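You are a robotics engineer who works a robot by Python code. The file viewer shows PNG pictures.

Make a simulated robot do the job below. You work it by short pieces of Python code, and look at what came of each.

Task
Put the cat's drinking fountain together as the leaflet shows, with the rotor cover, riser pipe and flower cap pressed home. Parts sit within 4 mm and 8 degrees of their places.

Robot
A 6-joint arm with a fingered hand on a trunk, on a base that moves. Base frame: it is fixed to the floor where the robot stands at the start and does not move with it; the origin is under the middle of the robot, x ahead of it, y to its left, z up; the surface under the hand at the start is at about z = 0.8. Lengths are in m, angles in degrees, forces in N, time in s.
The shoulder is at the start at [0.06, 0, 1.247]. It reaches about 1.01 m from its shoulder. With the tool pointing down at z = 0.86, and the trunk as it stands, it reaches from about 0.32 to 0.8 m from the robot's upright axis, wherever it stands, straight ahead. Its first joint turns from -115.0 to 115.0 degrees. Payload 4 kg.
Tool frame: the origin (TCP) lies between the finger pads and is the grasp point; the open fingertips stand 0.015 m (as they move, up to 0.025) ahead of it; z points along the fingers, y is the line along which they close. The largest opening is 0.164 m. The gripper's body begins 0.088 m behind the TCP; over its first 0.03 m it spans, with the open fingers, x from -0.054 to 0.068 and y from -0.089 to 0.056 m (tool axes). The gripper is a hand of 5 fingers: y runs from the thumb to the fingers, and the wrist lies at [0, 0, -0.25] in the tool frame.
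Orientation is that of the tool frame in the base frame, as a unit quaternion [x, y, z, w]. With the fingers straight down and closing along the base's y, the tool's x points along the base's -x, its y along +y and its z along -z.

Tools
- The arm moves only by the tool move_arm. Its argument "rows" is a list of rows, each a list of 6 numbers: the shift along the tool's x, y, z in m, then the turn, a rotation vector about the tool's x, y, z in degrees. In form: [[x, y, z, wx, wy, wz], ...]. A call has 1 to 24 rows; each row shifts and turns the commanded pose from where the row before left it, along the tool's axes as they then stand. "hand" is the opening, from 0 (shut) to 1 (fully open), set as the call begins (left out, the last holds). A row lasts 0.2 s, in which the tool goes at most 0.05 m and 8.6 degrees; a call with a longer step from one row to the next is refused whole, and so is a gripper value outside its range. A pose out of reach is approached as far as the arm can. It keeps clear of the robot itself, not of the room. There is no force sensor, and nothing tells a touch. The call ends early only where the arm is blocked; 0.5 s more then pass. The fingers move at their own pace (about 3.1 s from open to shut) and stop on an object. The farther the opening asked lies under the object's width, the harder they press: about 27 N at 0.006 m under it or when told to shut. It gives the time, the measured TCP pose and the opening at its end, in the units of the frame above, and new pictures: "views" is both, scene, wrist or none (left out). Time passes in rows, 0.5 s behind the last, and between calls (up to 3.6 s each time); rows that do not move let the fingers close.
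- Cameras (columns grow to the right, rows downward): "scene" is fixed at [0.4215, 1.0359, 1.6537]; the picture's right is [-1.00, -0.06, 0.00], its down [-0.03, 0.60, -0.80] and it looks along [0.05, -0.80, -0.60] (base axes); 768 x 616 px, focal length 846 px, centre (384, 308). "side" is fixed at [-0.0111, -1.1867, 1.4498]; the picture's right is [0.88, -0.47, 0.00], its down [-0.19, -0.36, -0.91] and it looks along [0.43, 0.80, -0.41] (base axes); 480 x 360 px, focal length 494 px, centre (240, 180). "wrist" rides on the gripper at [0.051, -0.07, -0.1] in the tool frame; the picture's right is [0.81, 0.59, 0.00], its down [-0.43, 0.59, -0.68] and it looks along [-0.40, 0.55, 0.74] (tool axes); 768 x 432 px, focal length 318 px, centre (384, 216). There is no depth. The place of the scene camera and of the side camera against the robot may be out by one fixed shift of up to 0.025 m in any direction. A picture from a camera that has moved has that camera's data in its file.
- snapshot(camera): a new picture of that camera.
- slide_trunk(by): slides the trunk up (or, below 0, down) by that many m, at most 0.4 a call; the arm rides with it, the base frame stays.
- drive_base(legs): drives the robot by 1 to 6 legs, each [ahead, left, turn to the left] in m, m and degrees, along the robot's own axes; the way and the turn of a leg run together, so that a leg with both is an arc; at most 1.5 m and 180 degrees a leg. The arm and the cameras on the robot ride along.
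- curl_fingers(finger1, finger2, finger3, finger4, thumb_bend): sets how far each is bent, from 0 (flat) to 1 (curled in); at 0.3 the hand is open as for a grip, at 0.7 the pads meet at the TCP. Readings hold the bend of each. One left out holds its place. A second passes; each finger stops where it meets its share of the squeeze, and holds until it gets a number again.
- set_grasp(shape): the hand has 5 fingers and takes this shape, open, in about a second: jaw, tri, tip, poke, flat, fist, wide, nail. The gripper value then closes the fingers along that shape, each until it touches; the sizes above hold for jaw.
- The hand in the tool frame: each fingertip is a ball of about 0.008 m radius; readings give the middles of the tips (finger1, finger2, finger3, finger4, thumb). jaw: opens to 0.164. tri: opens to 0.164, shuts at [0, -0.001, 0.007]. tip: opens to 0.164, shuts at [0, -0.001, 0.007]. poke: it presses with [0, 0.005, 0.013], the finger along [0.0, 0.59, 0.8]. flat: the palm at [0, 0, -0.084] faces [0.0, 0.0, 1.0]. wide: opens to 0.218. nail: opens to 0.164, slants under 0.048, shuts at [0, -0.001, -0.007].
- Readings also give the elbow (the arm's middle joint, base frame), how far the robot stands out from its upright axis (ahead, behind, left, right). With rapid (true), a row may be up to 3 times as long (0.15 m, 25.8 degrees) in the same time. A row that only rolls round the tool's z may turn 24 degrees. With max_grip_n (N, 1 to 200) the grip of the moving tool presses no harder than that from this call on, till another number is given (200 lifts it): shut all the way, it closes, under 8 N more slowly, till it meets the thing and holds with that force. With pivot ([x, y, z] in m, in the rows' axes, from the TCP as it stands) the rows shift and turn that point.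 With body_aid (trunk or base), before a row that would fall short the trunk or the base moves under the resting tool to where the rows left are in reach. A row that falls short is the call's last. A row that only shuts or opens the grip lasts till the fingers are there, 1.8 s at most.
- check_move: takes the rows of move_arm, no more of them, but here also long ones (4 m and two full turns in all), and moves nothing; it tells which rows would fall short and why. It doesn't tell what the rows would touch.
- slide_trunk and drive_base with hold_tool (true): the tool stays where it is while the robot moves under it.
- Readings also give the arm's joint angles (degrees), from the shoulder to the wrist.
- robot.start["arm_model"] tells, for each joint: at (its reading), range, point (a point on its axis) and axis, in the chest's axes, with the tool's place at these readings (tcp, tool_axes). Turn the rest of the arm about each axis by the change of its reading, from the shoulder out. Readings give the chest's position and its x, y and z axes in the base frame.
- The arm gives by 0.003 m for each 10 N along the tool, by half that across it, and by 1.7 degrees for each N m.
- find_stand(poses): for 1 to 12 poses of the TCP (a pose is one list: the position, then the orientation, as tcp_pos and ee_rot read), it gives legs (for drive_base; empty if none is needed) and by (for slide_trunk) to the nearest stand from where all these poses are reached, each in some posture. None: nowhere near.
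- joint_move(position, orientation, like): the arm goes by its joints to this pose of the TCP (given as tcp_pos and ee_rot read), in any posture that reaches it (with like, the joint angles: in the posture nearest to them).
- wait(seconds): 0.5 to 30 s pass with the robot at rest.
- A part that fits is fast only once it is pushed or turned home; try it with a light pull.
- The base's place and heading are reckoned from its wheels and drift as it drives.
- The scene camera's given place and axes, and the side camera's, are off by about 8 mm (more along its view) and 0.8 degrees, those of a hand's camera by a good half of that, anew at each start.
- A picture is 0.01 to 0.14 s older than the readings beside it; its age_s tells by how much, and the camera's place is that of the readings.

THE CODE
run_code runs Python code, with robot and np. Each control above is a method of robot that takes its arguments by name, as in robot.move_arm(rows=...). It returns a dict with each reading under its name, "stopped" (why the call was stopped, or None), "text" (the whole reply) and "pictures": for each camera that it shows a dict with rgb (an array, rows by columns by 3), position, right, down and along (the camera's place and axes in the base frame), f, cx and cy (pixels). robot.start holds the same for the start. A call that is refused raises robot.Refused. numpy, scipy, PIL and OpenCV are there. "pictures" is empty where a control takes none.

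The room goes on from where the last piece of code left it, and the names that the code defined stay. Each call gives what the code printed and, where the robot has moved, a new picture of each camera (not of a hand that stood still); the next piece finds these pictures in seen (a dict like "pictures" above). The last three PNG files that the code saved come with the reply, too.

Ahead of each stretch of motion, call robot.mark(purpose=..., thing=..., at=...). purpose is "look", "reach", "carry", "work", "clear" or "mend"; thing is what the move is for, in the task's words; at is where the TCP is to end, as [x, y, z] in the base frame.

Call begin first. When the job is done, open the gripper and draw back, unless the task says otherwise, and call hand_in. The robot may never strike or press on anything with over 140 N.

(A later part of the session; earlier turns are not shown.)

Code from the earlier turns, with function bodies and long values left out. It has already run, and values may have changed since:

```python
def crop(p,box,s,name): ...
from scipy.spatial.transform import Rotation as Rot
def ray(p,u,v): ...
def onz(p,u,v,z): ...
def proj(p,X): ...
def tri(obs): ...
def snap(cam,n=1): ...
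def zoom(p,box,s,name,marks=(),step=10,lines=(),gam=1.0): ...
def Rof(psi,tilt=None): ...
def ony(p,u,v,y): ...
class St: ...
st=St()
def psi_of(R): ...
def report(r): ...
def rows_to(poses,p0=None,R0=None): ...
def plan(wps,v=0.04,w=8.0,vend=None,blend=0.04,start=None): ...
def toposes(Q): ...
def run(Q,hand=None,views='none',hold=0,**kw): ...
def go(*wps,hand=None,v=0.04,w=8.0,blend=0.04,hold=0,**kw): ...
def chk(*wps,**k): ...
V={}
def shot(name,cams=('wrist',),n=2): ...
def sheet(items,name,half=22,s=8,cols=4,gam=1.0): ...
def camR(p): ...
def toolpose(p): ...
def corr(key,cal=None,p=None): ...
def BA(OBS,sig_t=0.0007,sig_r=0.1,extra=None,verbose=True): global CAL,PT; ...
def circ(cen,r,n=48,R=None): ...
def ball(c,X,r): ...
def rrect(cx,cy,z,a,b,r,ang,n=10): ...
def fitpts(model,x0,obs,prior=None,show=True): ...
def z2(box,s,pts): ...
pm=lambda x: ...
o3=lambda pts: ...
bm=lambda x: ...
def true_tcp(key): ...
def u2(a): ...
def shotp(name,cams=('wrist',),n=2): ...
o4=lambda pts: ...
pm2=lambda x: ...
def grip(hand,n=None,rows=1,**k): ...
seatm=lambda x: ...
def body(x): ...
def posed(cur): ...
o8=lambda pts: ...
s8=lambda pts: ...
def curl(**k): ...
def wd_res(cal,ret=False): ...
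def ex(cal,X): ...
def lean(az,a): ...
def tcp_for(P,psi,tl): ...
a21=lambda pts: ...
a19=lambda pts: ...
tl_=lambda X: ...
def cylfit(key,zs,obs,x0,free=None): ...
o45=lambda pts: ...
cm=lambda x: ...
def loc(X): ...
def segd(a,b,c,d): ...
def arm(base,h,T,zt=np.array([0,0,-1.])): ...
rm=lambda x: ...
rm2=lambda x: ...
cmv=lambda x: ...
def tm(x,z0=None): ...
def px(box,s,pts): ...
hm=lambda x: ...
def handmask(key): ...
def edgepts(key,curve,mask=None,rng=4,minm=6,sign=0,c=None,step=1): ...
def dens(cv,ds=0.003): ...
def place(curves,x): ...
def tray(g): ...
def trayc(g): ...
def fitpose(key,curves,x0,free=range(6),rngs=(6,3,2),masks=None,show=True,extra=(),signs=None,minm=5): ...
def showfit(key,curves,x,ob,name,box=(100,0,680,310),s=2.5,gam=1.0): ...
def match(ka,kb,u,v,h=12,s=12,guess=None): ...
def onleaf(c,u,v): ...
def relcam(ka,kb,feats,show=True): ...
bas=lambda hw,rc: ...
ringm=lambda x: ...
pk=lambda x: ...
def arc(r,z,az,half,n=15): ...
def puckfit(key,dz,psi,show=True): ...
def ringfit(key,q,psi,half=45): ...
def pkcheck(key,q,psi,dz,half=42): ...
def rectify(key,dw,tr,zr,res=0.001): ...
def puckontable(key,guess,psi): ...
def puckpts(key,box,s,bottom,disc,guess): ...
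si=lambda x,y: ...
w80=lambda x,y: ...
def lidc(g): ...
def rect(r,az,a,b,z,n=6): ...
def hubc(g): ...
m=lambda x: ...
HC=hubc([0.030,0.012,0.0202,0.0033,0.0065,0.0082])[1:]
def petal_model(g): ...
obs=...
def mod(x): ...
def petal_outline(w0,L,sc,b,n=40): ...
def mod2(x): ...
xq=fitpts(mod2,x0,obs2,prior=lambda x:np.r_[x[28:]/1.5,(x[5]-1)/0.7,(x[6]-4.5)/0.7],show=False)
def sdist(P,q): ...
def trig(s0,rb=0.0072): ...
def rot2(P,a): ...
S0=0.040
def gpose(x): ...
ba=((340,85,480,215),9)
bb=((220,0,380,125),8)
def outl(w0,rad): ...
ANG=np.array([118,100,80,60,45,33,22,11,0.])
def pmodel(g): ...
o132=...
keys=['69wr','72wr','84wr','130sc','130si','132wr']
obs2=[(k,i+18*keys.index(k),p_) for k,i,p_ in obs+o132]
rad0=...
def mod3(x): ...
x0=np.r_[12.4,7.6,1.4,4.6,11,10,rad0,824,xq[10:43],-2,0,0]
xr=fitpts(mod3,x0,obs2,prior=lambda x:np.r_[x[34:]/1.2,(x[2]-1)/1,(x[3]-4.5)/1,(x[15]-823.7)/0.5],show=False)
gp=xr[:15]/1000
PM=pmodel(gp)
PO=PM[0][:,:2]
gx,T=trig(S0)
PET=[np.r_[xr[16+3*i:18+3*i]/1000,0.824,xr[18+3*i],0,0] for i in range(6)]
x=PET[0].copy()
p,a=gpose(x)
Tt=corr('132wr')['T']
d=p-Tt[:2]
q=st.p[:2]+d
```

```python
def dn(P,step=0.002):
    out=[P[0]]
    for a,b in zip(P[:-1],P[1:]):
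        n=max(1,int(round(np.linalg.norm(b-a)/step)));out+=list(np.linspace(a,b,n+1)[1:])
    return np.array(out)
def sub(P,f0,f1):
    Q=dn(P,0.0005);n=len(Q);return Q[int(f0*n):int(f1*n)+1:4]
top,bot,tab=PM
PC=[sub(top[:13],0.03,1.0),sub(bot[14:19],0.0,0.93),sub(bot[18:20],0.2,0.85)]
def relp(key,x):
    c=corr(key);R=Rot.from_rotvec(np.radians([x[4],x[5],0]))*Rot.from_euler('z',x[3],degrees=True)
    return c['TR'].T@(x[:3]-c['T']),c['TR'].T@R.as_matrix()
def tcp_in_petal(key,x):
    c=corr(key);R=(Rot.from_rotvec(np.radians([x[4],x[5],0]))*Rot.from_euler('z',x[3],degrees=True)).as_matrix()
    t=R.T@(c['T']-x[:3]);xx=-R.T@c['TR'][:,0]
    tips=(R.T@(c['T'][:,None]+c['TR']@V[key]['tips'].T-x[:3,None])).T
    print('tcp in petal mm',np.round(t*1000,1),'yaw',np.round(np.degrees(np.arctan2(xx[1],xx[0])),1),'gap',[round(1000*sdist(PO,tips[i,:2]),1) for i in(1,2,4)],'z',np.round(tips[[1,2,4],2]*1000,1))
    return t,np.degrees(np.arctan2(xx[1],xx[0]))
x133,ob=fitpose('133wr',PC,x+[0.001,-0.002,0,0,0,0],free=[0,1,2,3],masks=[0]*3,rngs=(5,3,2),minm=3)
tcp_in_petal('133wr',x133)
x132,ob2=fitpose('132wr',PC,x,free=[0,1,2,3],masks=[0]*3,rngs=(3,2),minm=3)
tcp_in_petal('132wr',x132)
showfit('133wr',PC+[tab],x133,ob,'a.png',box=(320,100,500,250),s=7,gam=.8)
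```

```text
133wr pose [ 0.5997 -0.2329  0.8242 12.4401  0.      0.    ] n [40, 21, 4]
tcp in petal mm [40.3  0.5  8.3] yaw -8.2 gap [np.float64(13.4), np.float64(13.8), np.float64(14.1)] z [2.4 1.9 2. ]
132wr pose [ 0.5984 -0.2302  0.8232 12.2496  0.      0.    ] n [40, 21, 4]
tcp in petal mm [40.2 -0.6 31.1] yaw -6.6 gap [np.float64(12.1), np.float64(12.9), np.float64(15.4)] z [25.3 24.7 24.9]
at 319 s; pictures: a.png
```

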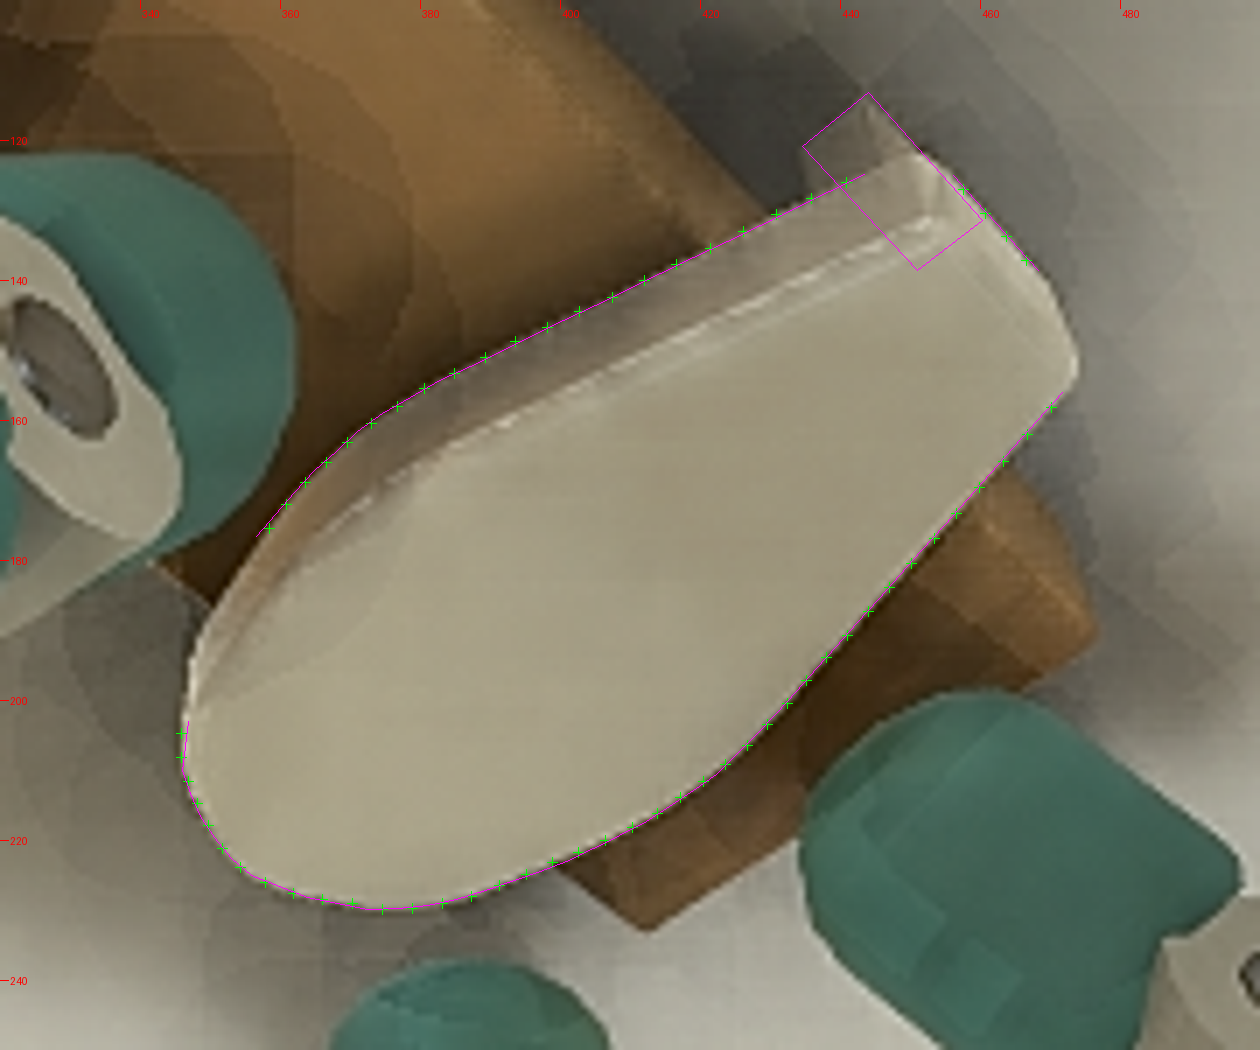

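```python
go((st.p[0],st.p[1],st.p[2]-0.0024,st.psi),v=0.01)
r=grip(0.0,7,rows=1)
shot('134')
x134,ob=fitpose('134wr',PC[:1]+[PC[1][6:],PC[2]],x133+np.r_[corr('134wr')['T']-corr('133wr')['T']+[0,0,0.0024],0,0,0],free=[0,1,2,3],masks=[0]*3,rngs=(5,3,2),minm=3)
tcp_in_petal('134wr',x134)
showfit('134wr',PC+[tab],x134,ob,'a.png',box=(320,100,500,250),s=7,gam=.8)
```

```text
t 319.8 tcp [0.6385, -0.221, 0.8294] err mm [ 0.5 -0.4  2.6] rot err [-0.    0.11  0.23] w 0.0454 stop None
t 320.5 tcp [0.6387, -0.2213, 0.8294] err mm [ 0.7 -0.7  2.6] rot err [-0.    0.11  0.23] w 0.0342 stop None
tips [[110.0, -36.6, -8.1], [15.6, 20.4, 6.1], [-13.9, 19.0, 6.5], [-110.7, -35.8, -8.8], [-0.5, -24.6, 5.8]] [0.0, 0.62, 0.62, 0.0, 0.61]
134wr pose [ 0.5987 -0.232   0.8245 12.2137  0.      0.    ] n [40, 15, 4]
tcp in petal mm [40.2  1.   6.4] yaw -8.0 gap [np.float64(9.4), np.float64(7.8), np.float64(8.6)] z [ 0.3 -0.2  0.7]
at 321 s; pictures: scene, wrist, side, a.png
```

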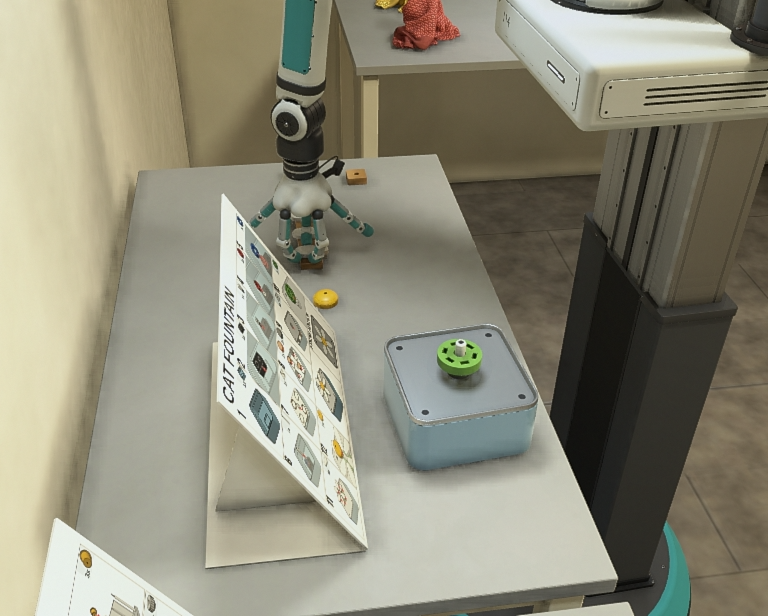

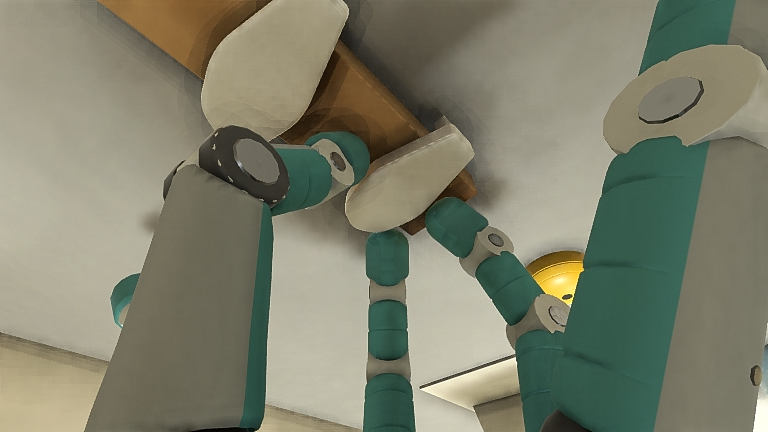

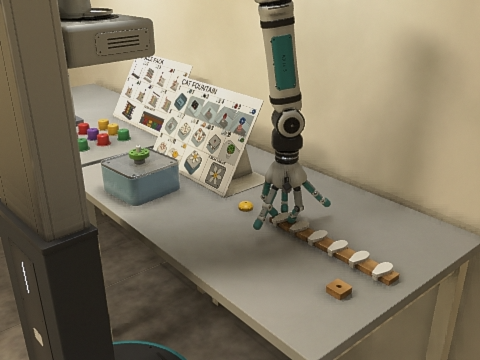

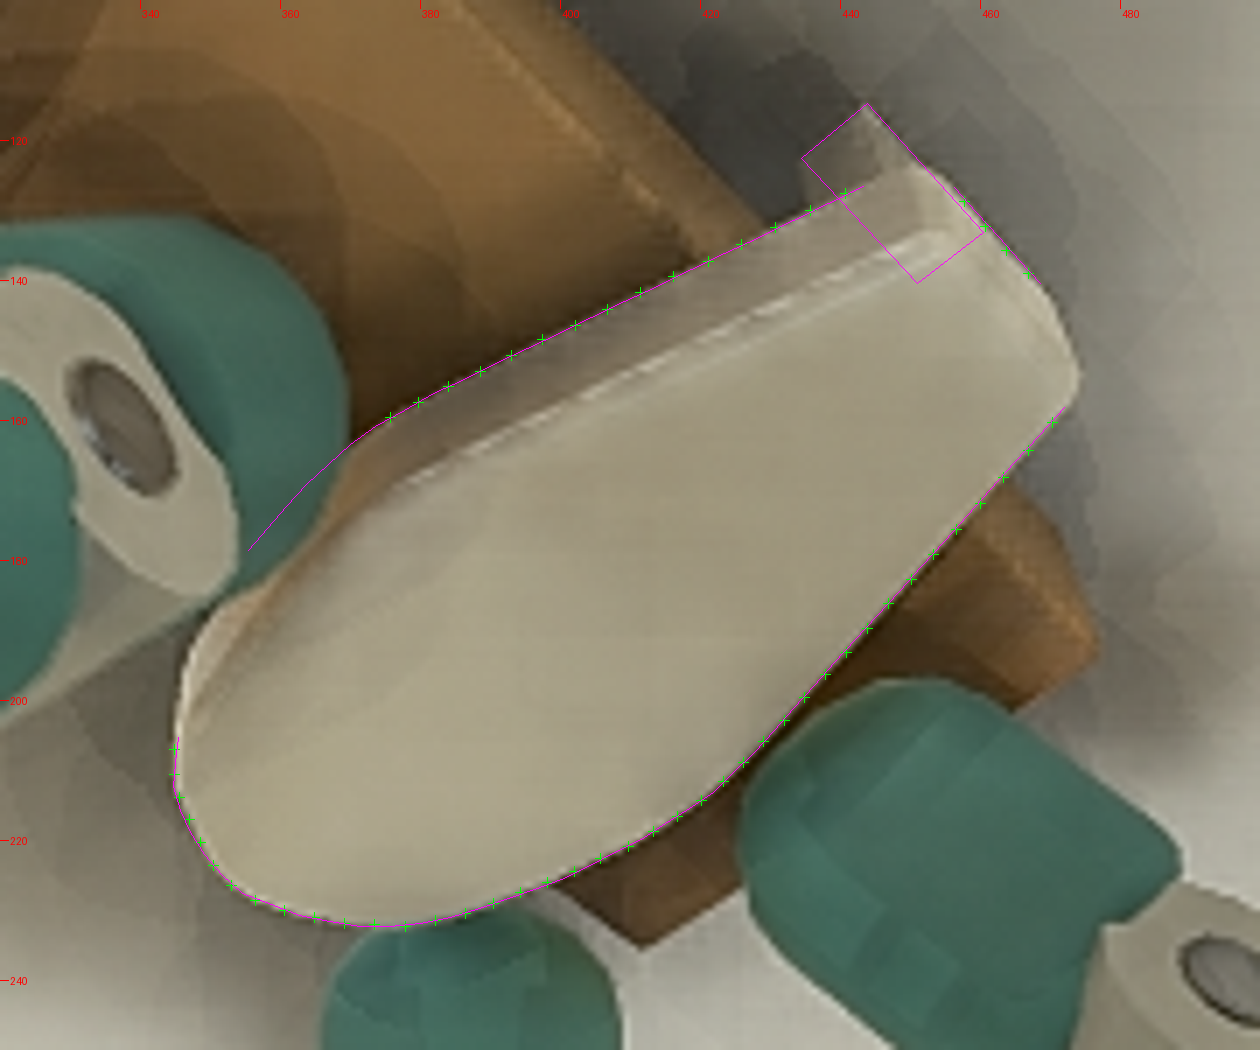

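```python
r=robot.wait(seconds=0.6);report(r);print(np.round(np.array(r['fingertips'])*1000,1).tolist())
robot.mark(purpose='carry',thing='first petal',at=[0.411,0.202,0.937])
go((st.p[0],st.p[1],0.852,st.psi),v=0.008)
shot('135')
PCh=PC[:1]+[PC[1][7:],PC[2]]
x135,ob=fitpose('135wr',PCh,x134+np.r_[corr('135wr')['T']-corr('134wr')['T'],0,0,0],masks=[0]*3,rngs=(5,3,2),minm=3)
tcp_in_petal('135wr',x135);print(np.round(V['135wr']['tips']*1000,1).tolist())
showfit('135wr',PC+[tab],x135,ob,'a.png',box=(320,100,500,250),s=7,gam=.8)
```

```text
t 321.2 tcp [0.6399, -0.2206, 0.8296] err mm [1.9 0.  2.8] rot err [-0.    0.11  0.23] w 0.0302 stop None
[[106.8, -33.9, -5.2], [12.2, 18.1, 6.1], [-12.7, 17.0, 5.8], [-104.9, -34.0, -4.0], [-0.4, -22.2, 6.1]]
t 322.6 tcp [0.6386, -0.2196, 0.8537] err mm [0.6 1.  1.7] rot err [-0.    0.11  0.23] w 0.0289 stop None
135wr pose [ 0.598  -0.2299  0.8469  9.8964 -0.2183 -0.045 ] n [39, 14, 4]
tcp in petal mm [41.   1.2  6.7] yaw -5.7 gap [np.float64(5.9), np.float64(4.8), np.float64(6.1)] z [0.7 0.6 0.5]
[[99.1, -31.6, 1.0], [12.2, 18.1, 6.1], [-12.2, 15.6, 6.1], [-93.8, -30.3, 4.7], [-0.4, -22.2, 6.1]]
at 323 s; pictures: scene, wrist, side, a.png
```

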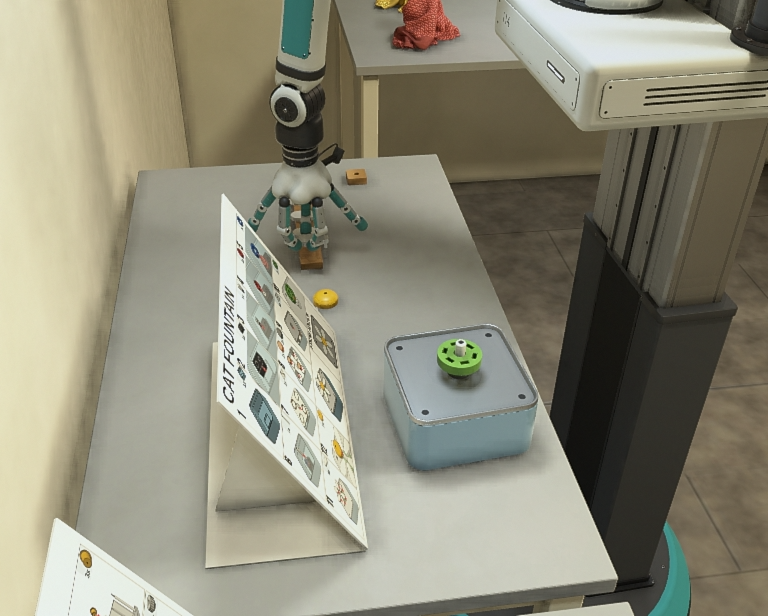

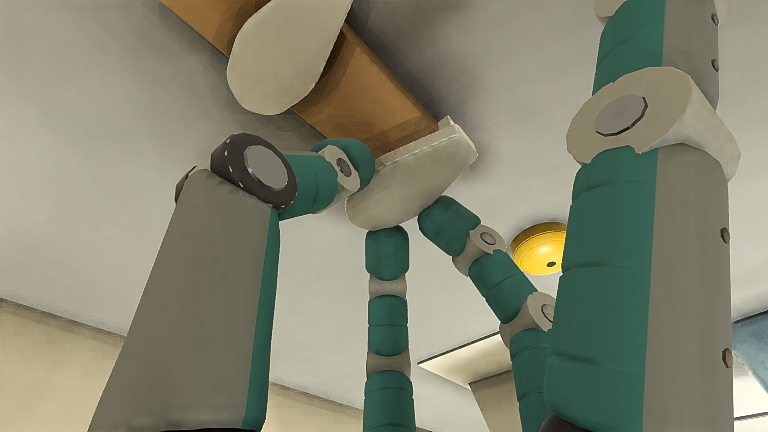

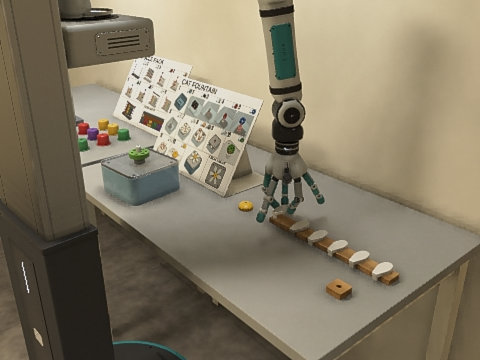

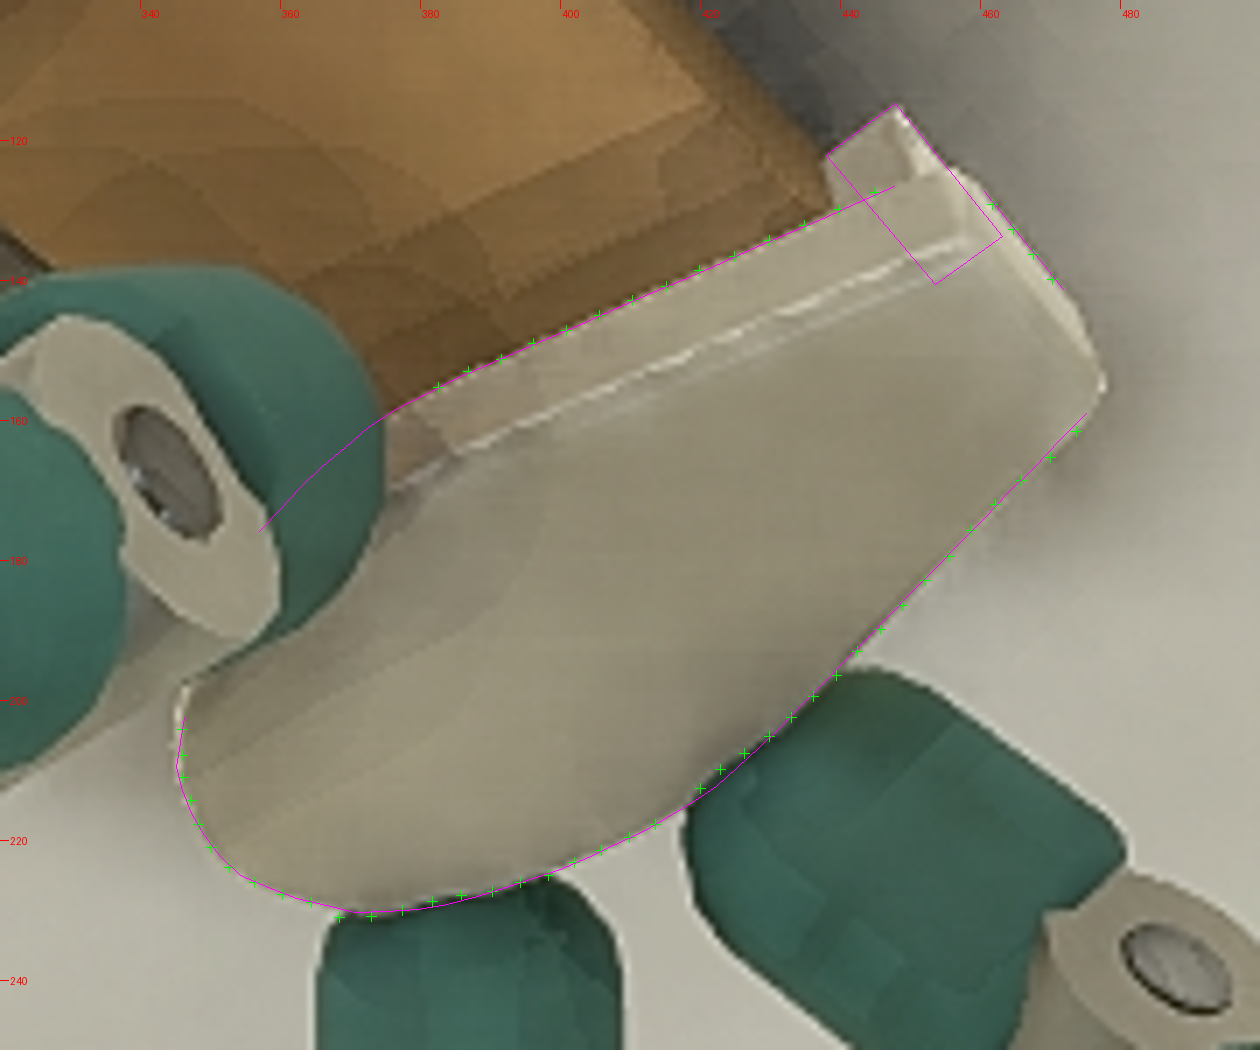

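```python
r=robot.wait(seconds=0.5);report(r);print(np.round(np.array(r['fingertips'])*1000,1).tolist(),r['bend']);print(r['text'])
```

```text
t 323.1 tcp [0.639, -0.2202, 0.8536] err mm [1.  0.4 1.6] rot err [-0.    0.11  0.23] w 0.029 stop None
[[99.1, -31.6, 1.0], [12.2, 18.1, 6.1], [-12.2, 15.6, 6.1], [-93.8, -30.3, 4.7], [0.2, -23.2, 6.2]] [0.17, 0.63, 0.64, 0.23, 0.62]
time: 323.1
tcp_pos: [0.639, -0.2202, 0.8536]
ee_rot: [-0.037, 0.999, 0.0, -0.001]
width: 0.029
shape: tri
bend: [0.17, 0.63, 0.64, 0.23, 0.62]
fingertips: [[0.0991, -0.0316, 0.001], [0.0122, 0.0181, 0.0061], [-0.0122, 0.0156, 0.0061], [-0.0938, -0.0303, 0.0047], [0.0002, -0.0232, 0.0062]]
joint angles: [35.2, 72.7, 0.0, 98.8, -0.4, 8.5, -114.1]
elbow: [0.5411, -0.187, 1.4995]
trunk travel left (down, up): [-0.96, 0.03]
robot x, y, heading: [0.1584, -0.0811, 15.0]
stands out: [0.526, 0.322, 0.319, 0.343]
chest position: [0.1627, -0.0811, 1.4309]
chest axes: [[0.9663, 0.2573, -0.0015], [-0.2573, 0.9663, 0.0004], [0.0016, 0.0, 1.0]]
at 323 s; pictures: scene, wrist, side
```

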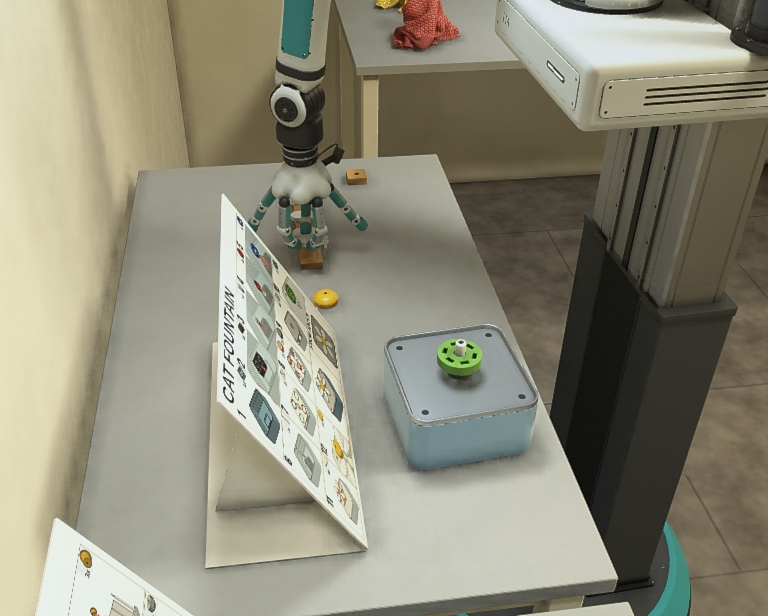

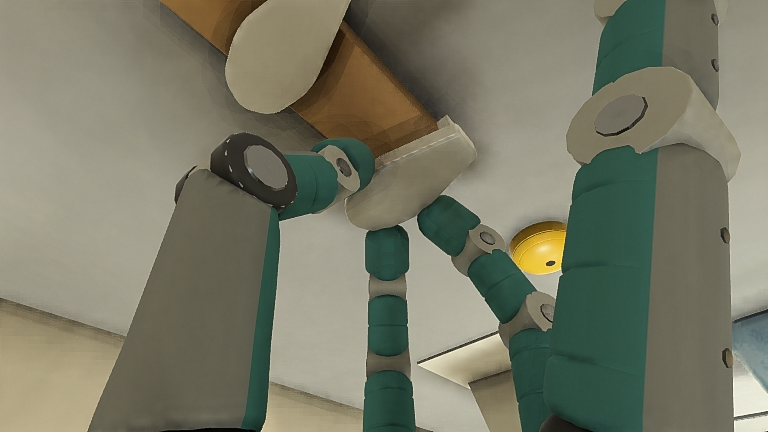

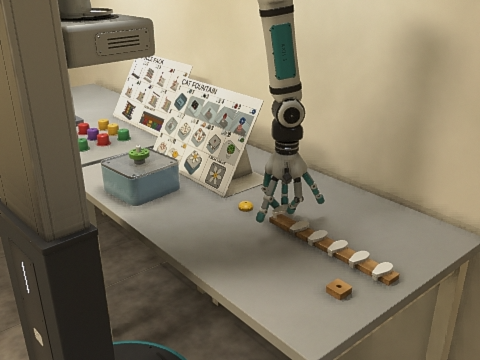

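```python
TABC=gp[2]+gp[3]/2;R0=0.020-TABC
hubc=np.array([0.3735,0.159]);HT=0.9228
def ppose(A,tin,yaw,c=None):
    c=hubc if c is None else c
    return c+(R0+tin[0])*u2(A)+tin[1]*u2(A+90),A+yaw
tin,yw=tcp_in_petal('135wr',x135)
p,a=ppose(49.1,tin,yw);print(p,a,TABC)
W=[(0.63,-0.21,0.90,st.psi),(0.49,0.0,0.975,20),(p[0]+0.003,p[1]-0.008,0.985,a),(p[0],p[1],0.955,a)]
chk(*W,blend=0.05)
go(*W,blend=0.05,v=0.035)
shot('136',n=3)
x136,ob=fitpose('136wr',PCh,np.r_[corr('136wr')['T'][:2]-tin[0]*u2(49.1)-tin[1]*u2(139.1),corr('136wr')['T'][2]-tin[2],49.1,0,0],masks=[0]*3,rngs=(5,3,2),minm=3)
tcp_in_petal('136wr',x136)
c=corr('136wr')
zoom(V['136wr'],(330,20,560,240),5,'a.png',step=20,lines=[proj(c,q) for q in place(PC+[tab],x136)]+[(proj(c,q),(0,255,255)) for q in place(HC,np.r_[hubc,HT-0.012,49.1,0,0])],gam=.8)
```

```text
tcp in petal mm [41.   1.2  6.7] yaw -5.7 gap [np.float64(5.9), np.float64(4.8), np.float64(6.1)] z [0.7 0.6 0.5]
[0.4094 0.2023] 43.38330443125059 0.004768583086842907
16 every row is in reach
fingertips at the last pose, as now bent (base frame): [[0.359, 0.11, 0.954], [0.387, 0.206, 0.949], [0.407, 0.221, 0.948], [0.498, 0.244, 0.951], [0.425, 0.185, 0.949]]
t 327.7 tcp [0.4106, 0.2014, 0.9539] err mm [ 1.2 -0.9 -1.1] rot err [-0.17 -0.19 -0.21] w 0.0295 stop None
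136wr pose [ 0.3859  0.168   0.9506 49.2731 -1.2154  0.4075] n [39, 14, 4]
tcp in petal mm [40.8  2.   5.8] yaw -6.1 gap [np.float64(5.7), np.float64(5.6), np.float64(6.1)] z [-1.1  0.8 -0.5]
at 328 s; pictures: scene, wrist, side, a.png
```

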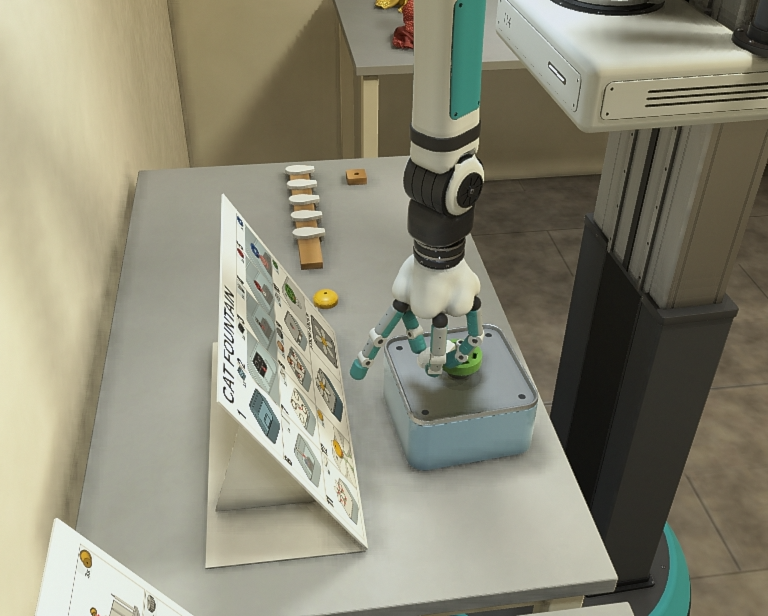

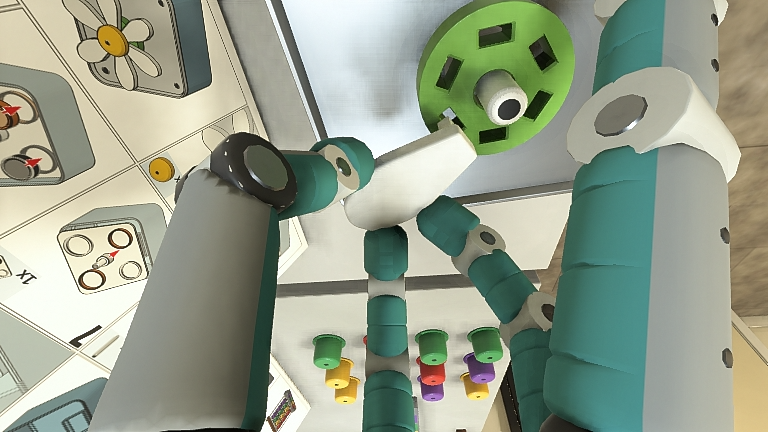

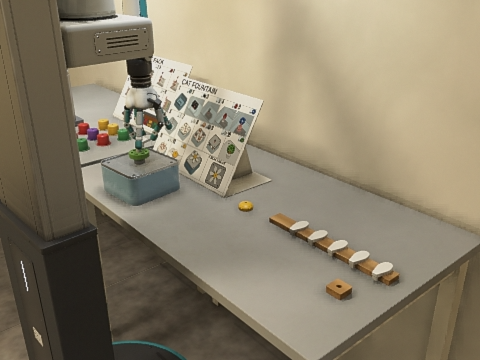

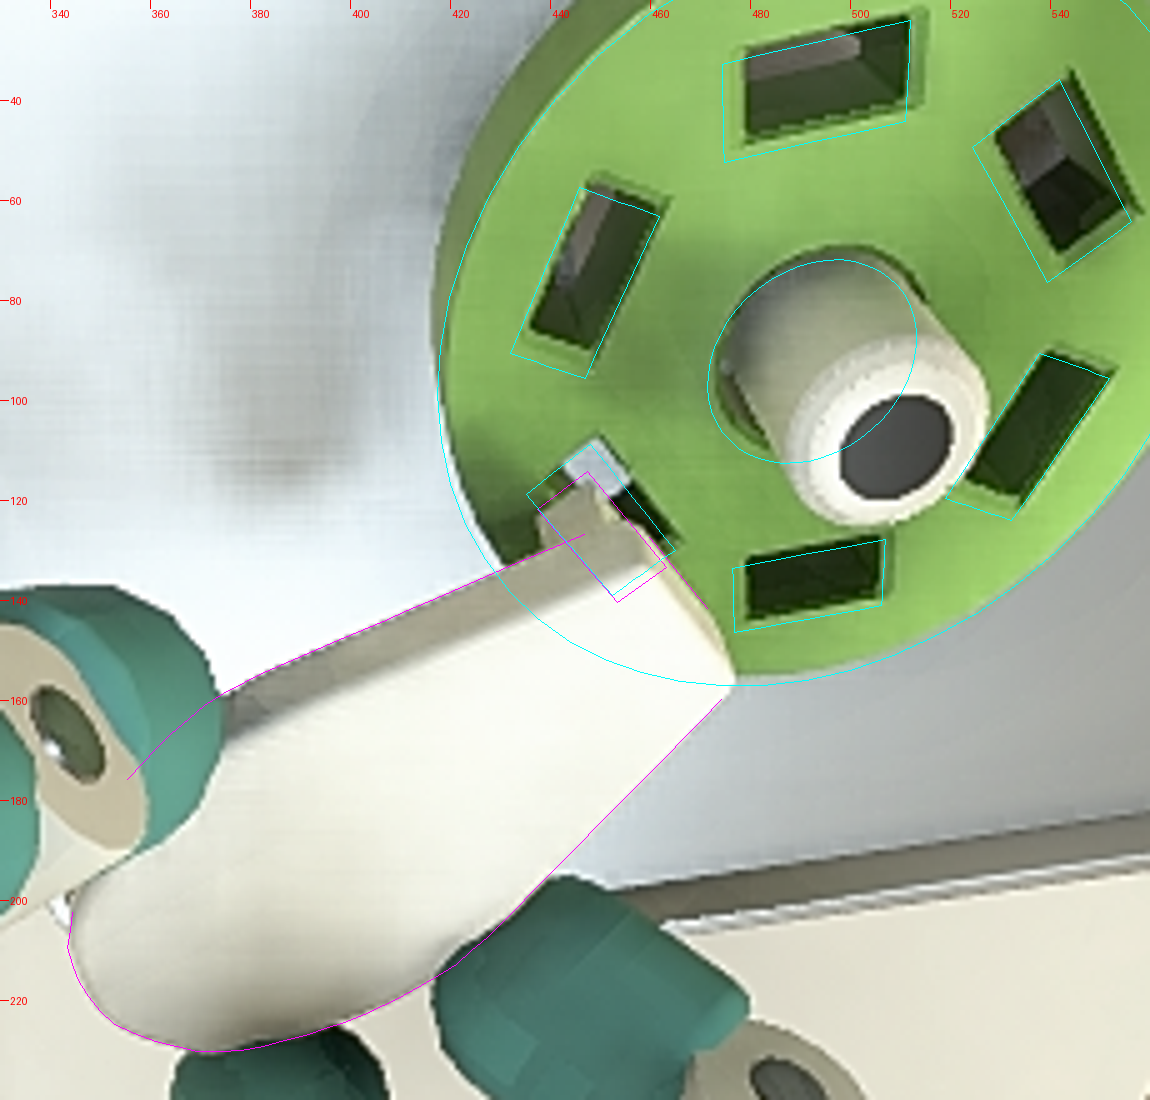

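```python
import cv2
def occl(key,polys,grow=3):
    m=np.zeros((432,768),np.uint8);c=corr(key)
    for P in polys:
        U=proj(c,P);cv2.fillConvexPoly(m,cv2.convexHull(np.round(U).astype(np.int32)),1)
    return cv2.dilate(m,np.ones((2*grow+1,2*grow+1),np.uint8))>0
def fitm(key,curves,x0,M,free=range(6),rngs=(5,3,2),minm=4,prior=None,extra=()):
    x=np.array(x0,float);free=list(free);sc=np.array([1000,1000,1000,1,1,1.])
    for rng in rngs:
        cur=place(curves,x);ob=[]
        for i,cv in enumerate(cur):
            pts=edgepts(key,cv,M,rng=rng,minm=minm)
            if pts:ob.append((key,i,pts))
        def full(y):
            z=x.copy();z[free]=y/sc[free];return z
        x=full(fitpts(lambda y:place(curves,full(y)),x[free]*sc[free],ob+list(extra),show=False,prior=(lambda y:prior(full(y))) if prior else None))
    print(key,'pose',np.round(x,4),'n',[len(o[2]) for o in ob]);return x,ob
def pipeP(c):return np.r_[circ([c[0],c[1],HT+0.002],0.0072),circ([c[0],c[1],HT+0.019],0.0072)]
M=occl('136wr',[np.vstack(place(PM,x136)),pipeP(hubc+[-0.001,-0.001])])
M[:,565:]=True
h136,obh=fitm('136wr',HC,np.r_[hubc+[-0.001,-0.001],HT-0.012,49.1,0,0],M)
def slotrel(xh,xp_,A):
    Rh=(Rot.from_rotvec(np.radians([xh[4],xh[5],0]))*Rot.from_euler('z',A,degrees=True)).as_matrix()
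    Rp=(Rot.from_rotvec(np.radians([xp_[4],xp_[5],0]))*Rot.from_euler('z',xp_[3],degrees=True)).as_matrix()
    tb=xp_[:3]+Rp@[TABC,0,-gp[1]-gp[5]];sl=xh[:3]+Rh@[0.020,0,0.012]
    d=Rh.T@(tb-sl);e=np.degrees(Rot.from_matrix(Rh.T@Rp).as_rotvec())
    print('tab-slot radial/tang/z mm',np.round(d*1000,2),'rot',np.round(e,1));return d,e
slotrel(h136,x136,h136[3])
c=corr('136wr')
zoom(V['136wr'],(410,85,500,165),13,'a.png',lines=[proj(c,q) for q in place(PC+[tab],x136)]+[(proj(c,q),(0,255,255)) for q in place(HC,h136)],gam=.8)
zoom(V['136wr'],(410,0,580,165),6.5,'b.png',lines=[(proj(c,q),(0,255,255)) for q in place(HC,h136)],marks=[(u,v,(255,0,0)) for o in obh for u,v in o[2]],gam=.8)
```

```text
136wr pose [ 0.3735  0.1578  0.9115 47.6071  0.0177 -1.0622] n [30, 19, 10, 14, 14, 24, 24, 15]
tab-slot radial/tang/z mm [ 0.56 -2.59  8.44] rot [0.3 1.9 1.7]
at 328 s; pictures: a.png, b.png
```

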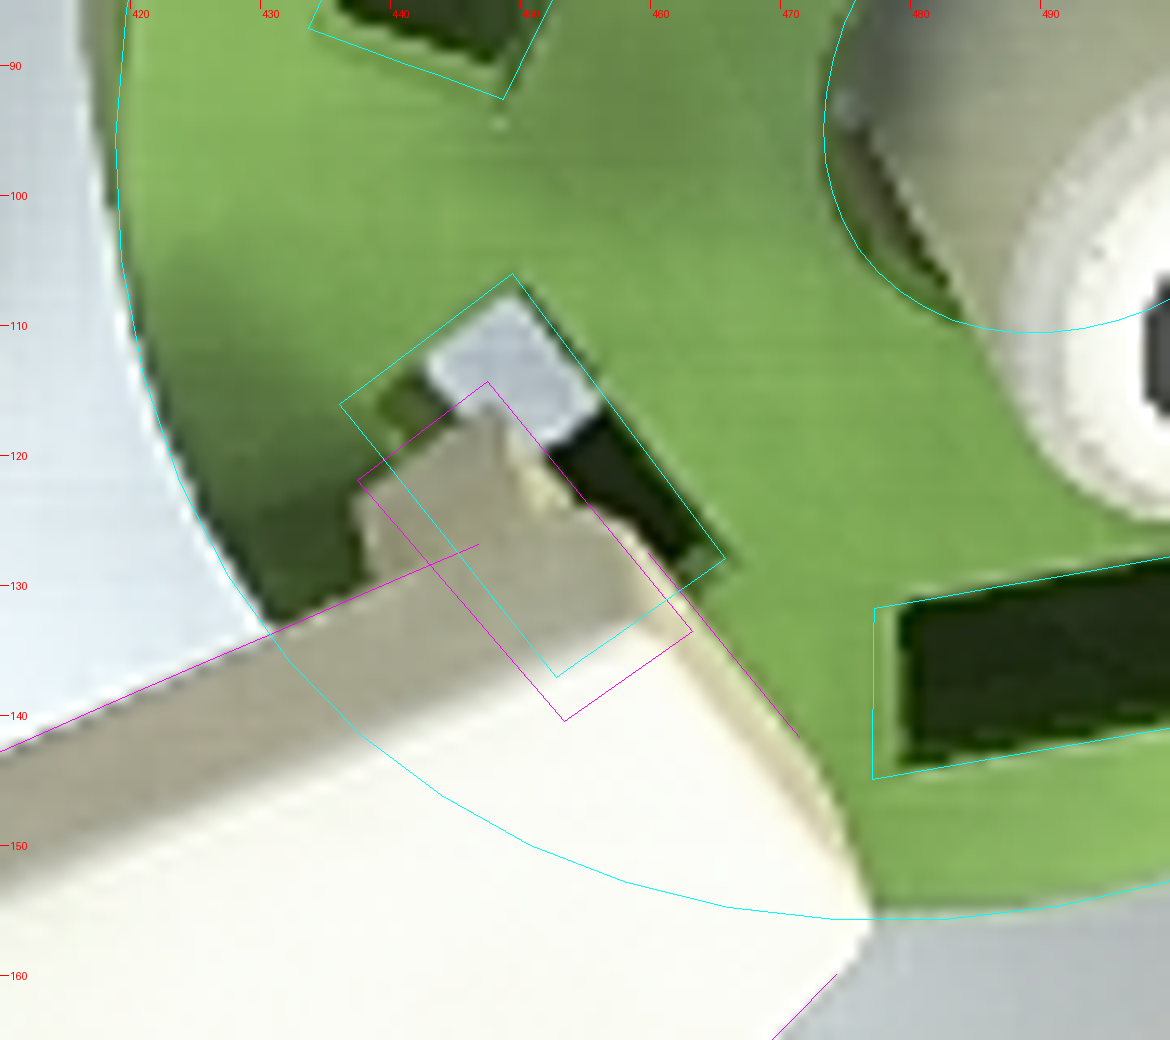

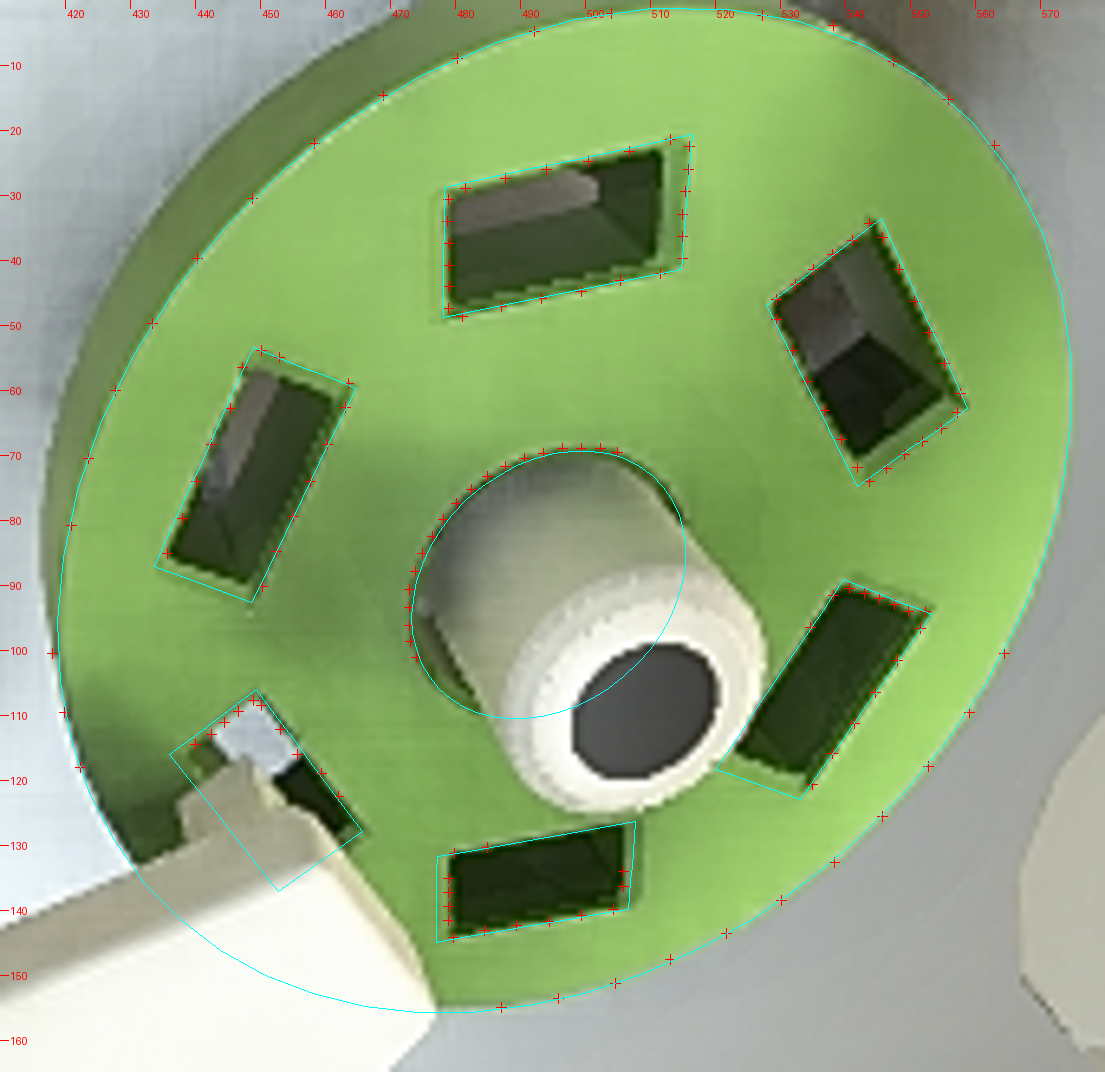

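```python
def shifted(A,dr,dt,dyaw,tin):
    # new commanded xy, psi: tab moves by dr,dt and the petal turns about its tab
    arm_=(tin[0]-TABC)*u2(A)+tin[1]*u2(A+90)
    return st.p[:2]+dr*u2(A)+dt*u2(A+90)+rot2(arm_,dyaw)-arm_,st.psi+dyaw
def look(name,A,xp0,xh0,others=(),show=True):
    shot(name,n=3);k=name+'wr';c=corr(k)
    R=c['TR']@xp0[1];t=c['T']+c['TR']@xp0[0];yaw=np.degrees(np.arctan2(R[1,0],R[0,0]));yaw=A+(yaw-A+180)%360-180
    tl_=np.degrees((Rot.from_matrix(R)*Rot.from_euler('z',-yaw,degrees=True)).as_rotvec())
    xg=np.r_[t,yaw,tl_[:2]]
    xp_,ob=fitm(k,PCh,xg,None,rngs=(3,2),minm=3,prior=lambda x:np.r_[(x[4:]-xg[4:])/0.5,(x[2]-xg[2])/0.0004])
    tin,yw=tcp_in_petal(k,xp_)
    polys=[np.vstack(place(PM,xp_)),pipeP(xh0)]+[np.vstack(place(PM[:2],o)) for o in others]
    M=occl(k,polys);M[:,565:]=True
    xh,obh=fitm(k,HC,xh0,M,rngs=(5,3,2),prior=lambda x:(x[4:]-xh0[4:])/1.0)
    As=xh[3]+60*np.round((A-xh[3])/60)
    d,e=slotrel(xh,xp_,As)
    if show:
        L=[proj(c,q) for q in place(PC+[tab],xp_)]+[(proj(c,q),(0,255,255)) for q in place(HC,xh)]
        zoom(V[k],(410,85,500,165),12,'a.png',lines=L,gam=.8)
        zoom(V[k],(330,0,590,240),4.5,'b.png',step=20,lines=L,marks=[(u,v,(255,0,0)) for o in obh+ob for u,v in o[2]],gam=.8)
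    return dict(xp=xp_,xh=xh,d=d,e=e,tin=tin,rel=relp(k,xp_),A=As)
rel=relp('135wr',x135)
p,a=shifted(48.2,-0.0006,0.0024,-1.2,tin)
go((p[0],p[1],st.p[2]-0.006,a),v=0.005)
L137=look('137',48.2,rel,np.r_[h136[:3],48.2,0,0])
```

```text
t 328.8 tcp [0.4072, 0.203, 0.9506] err mm [-0.6  0.   1.6] rot err [-0.43 -0.16  0.27] w 0.0295 stop None
137wr pose [ 0.382   0.1711  0.9429 47.2107 -0.2231 -0.4669] n [37, 14, 4]
tcp in petal mm [40.9  1.9  6.2] yaw -4.8 gap [np.float64(5.4), np.float64(5.6), np.float64(6.4)] z [-0.4  0.8 -0. ]
137wr pose [ 0.3732  0.1588  0.9111 47.6977 -0.0443 -1.2886] n [25, 7, 9, 15, 24, 24, 14]
tab-slot radial/tang/z mm [0.01 1.46 1.26] rot [ 0.5  0.7 -0.5]
at 329 s; pictures: scene, wrist, side, a.png, b.png
```

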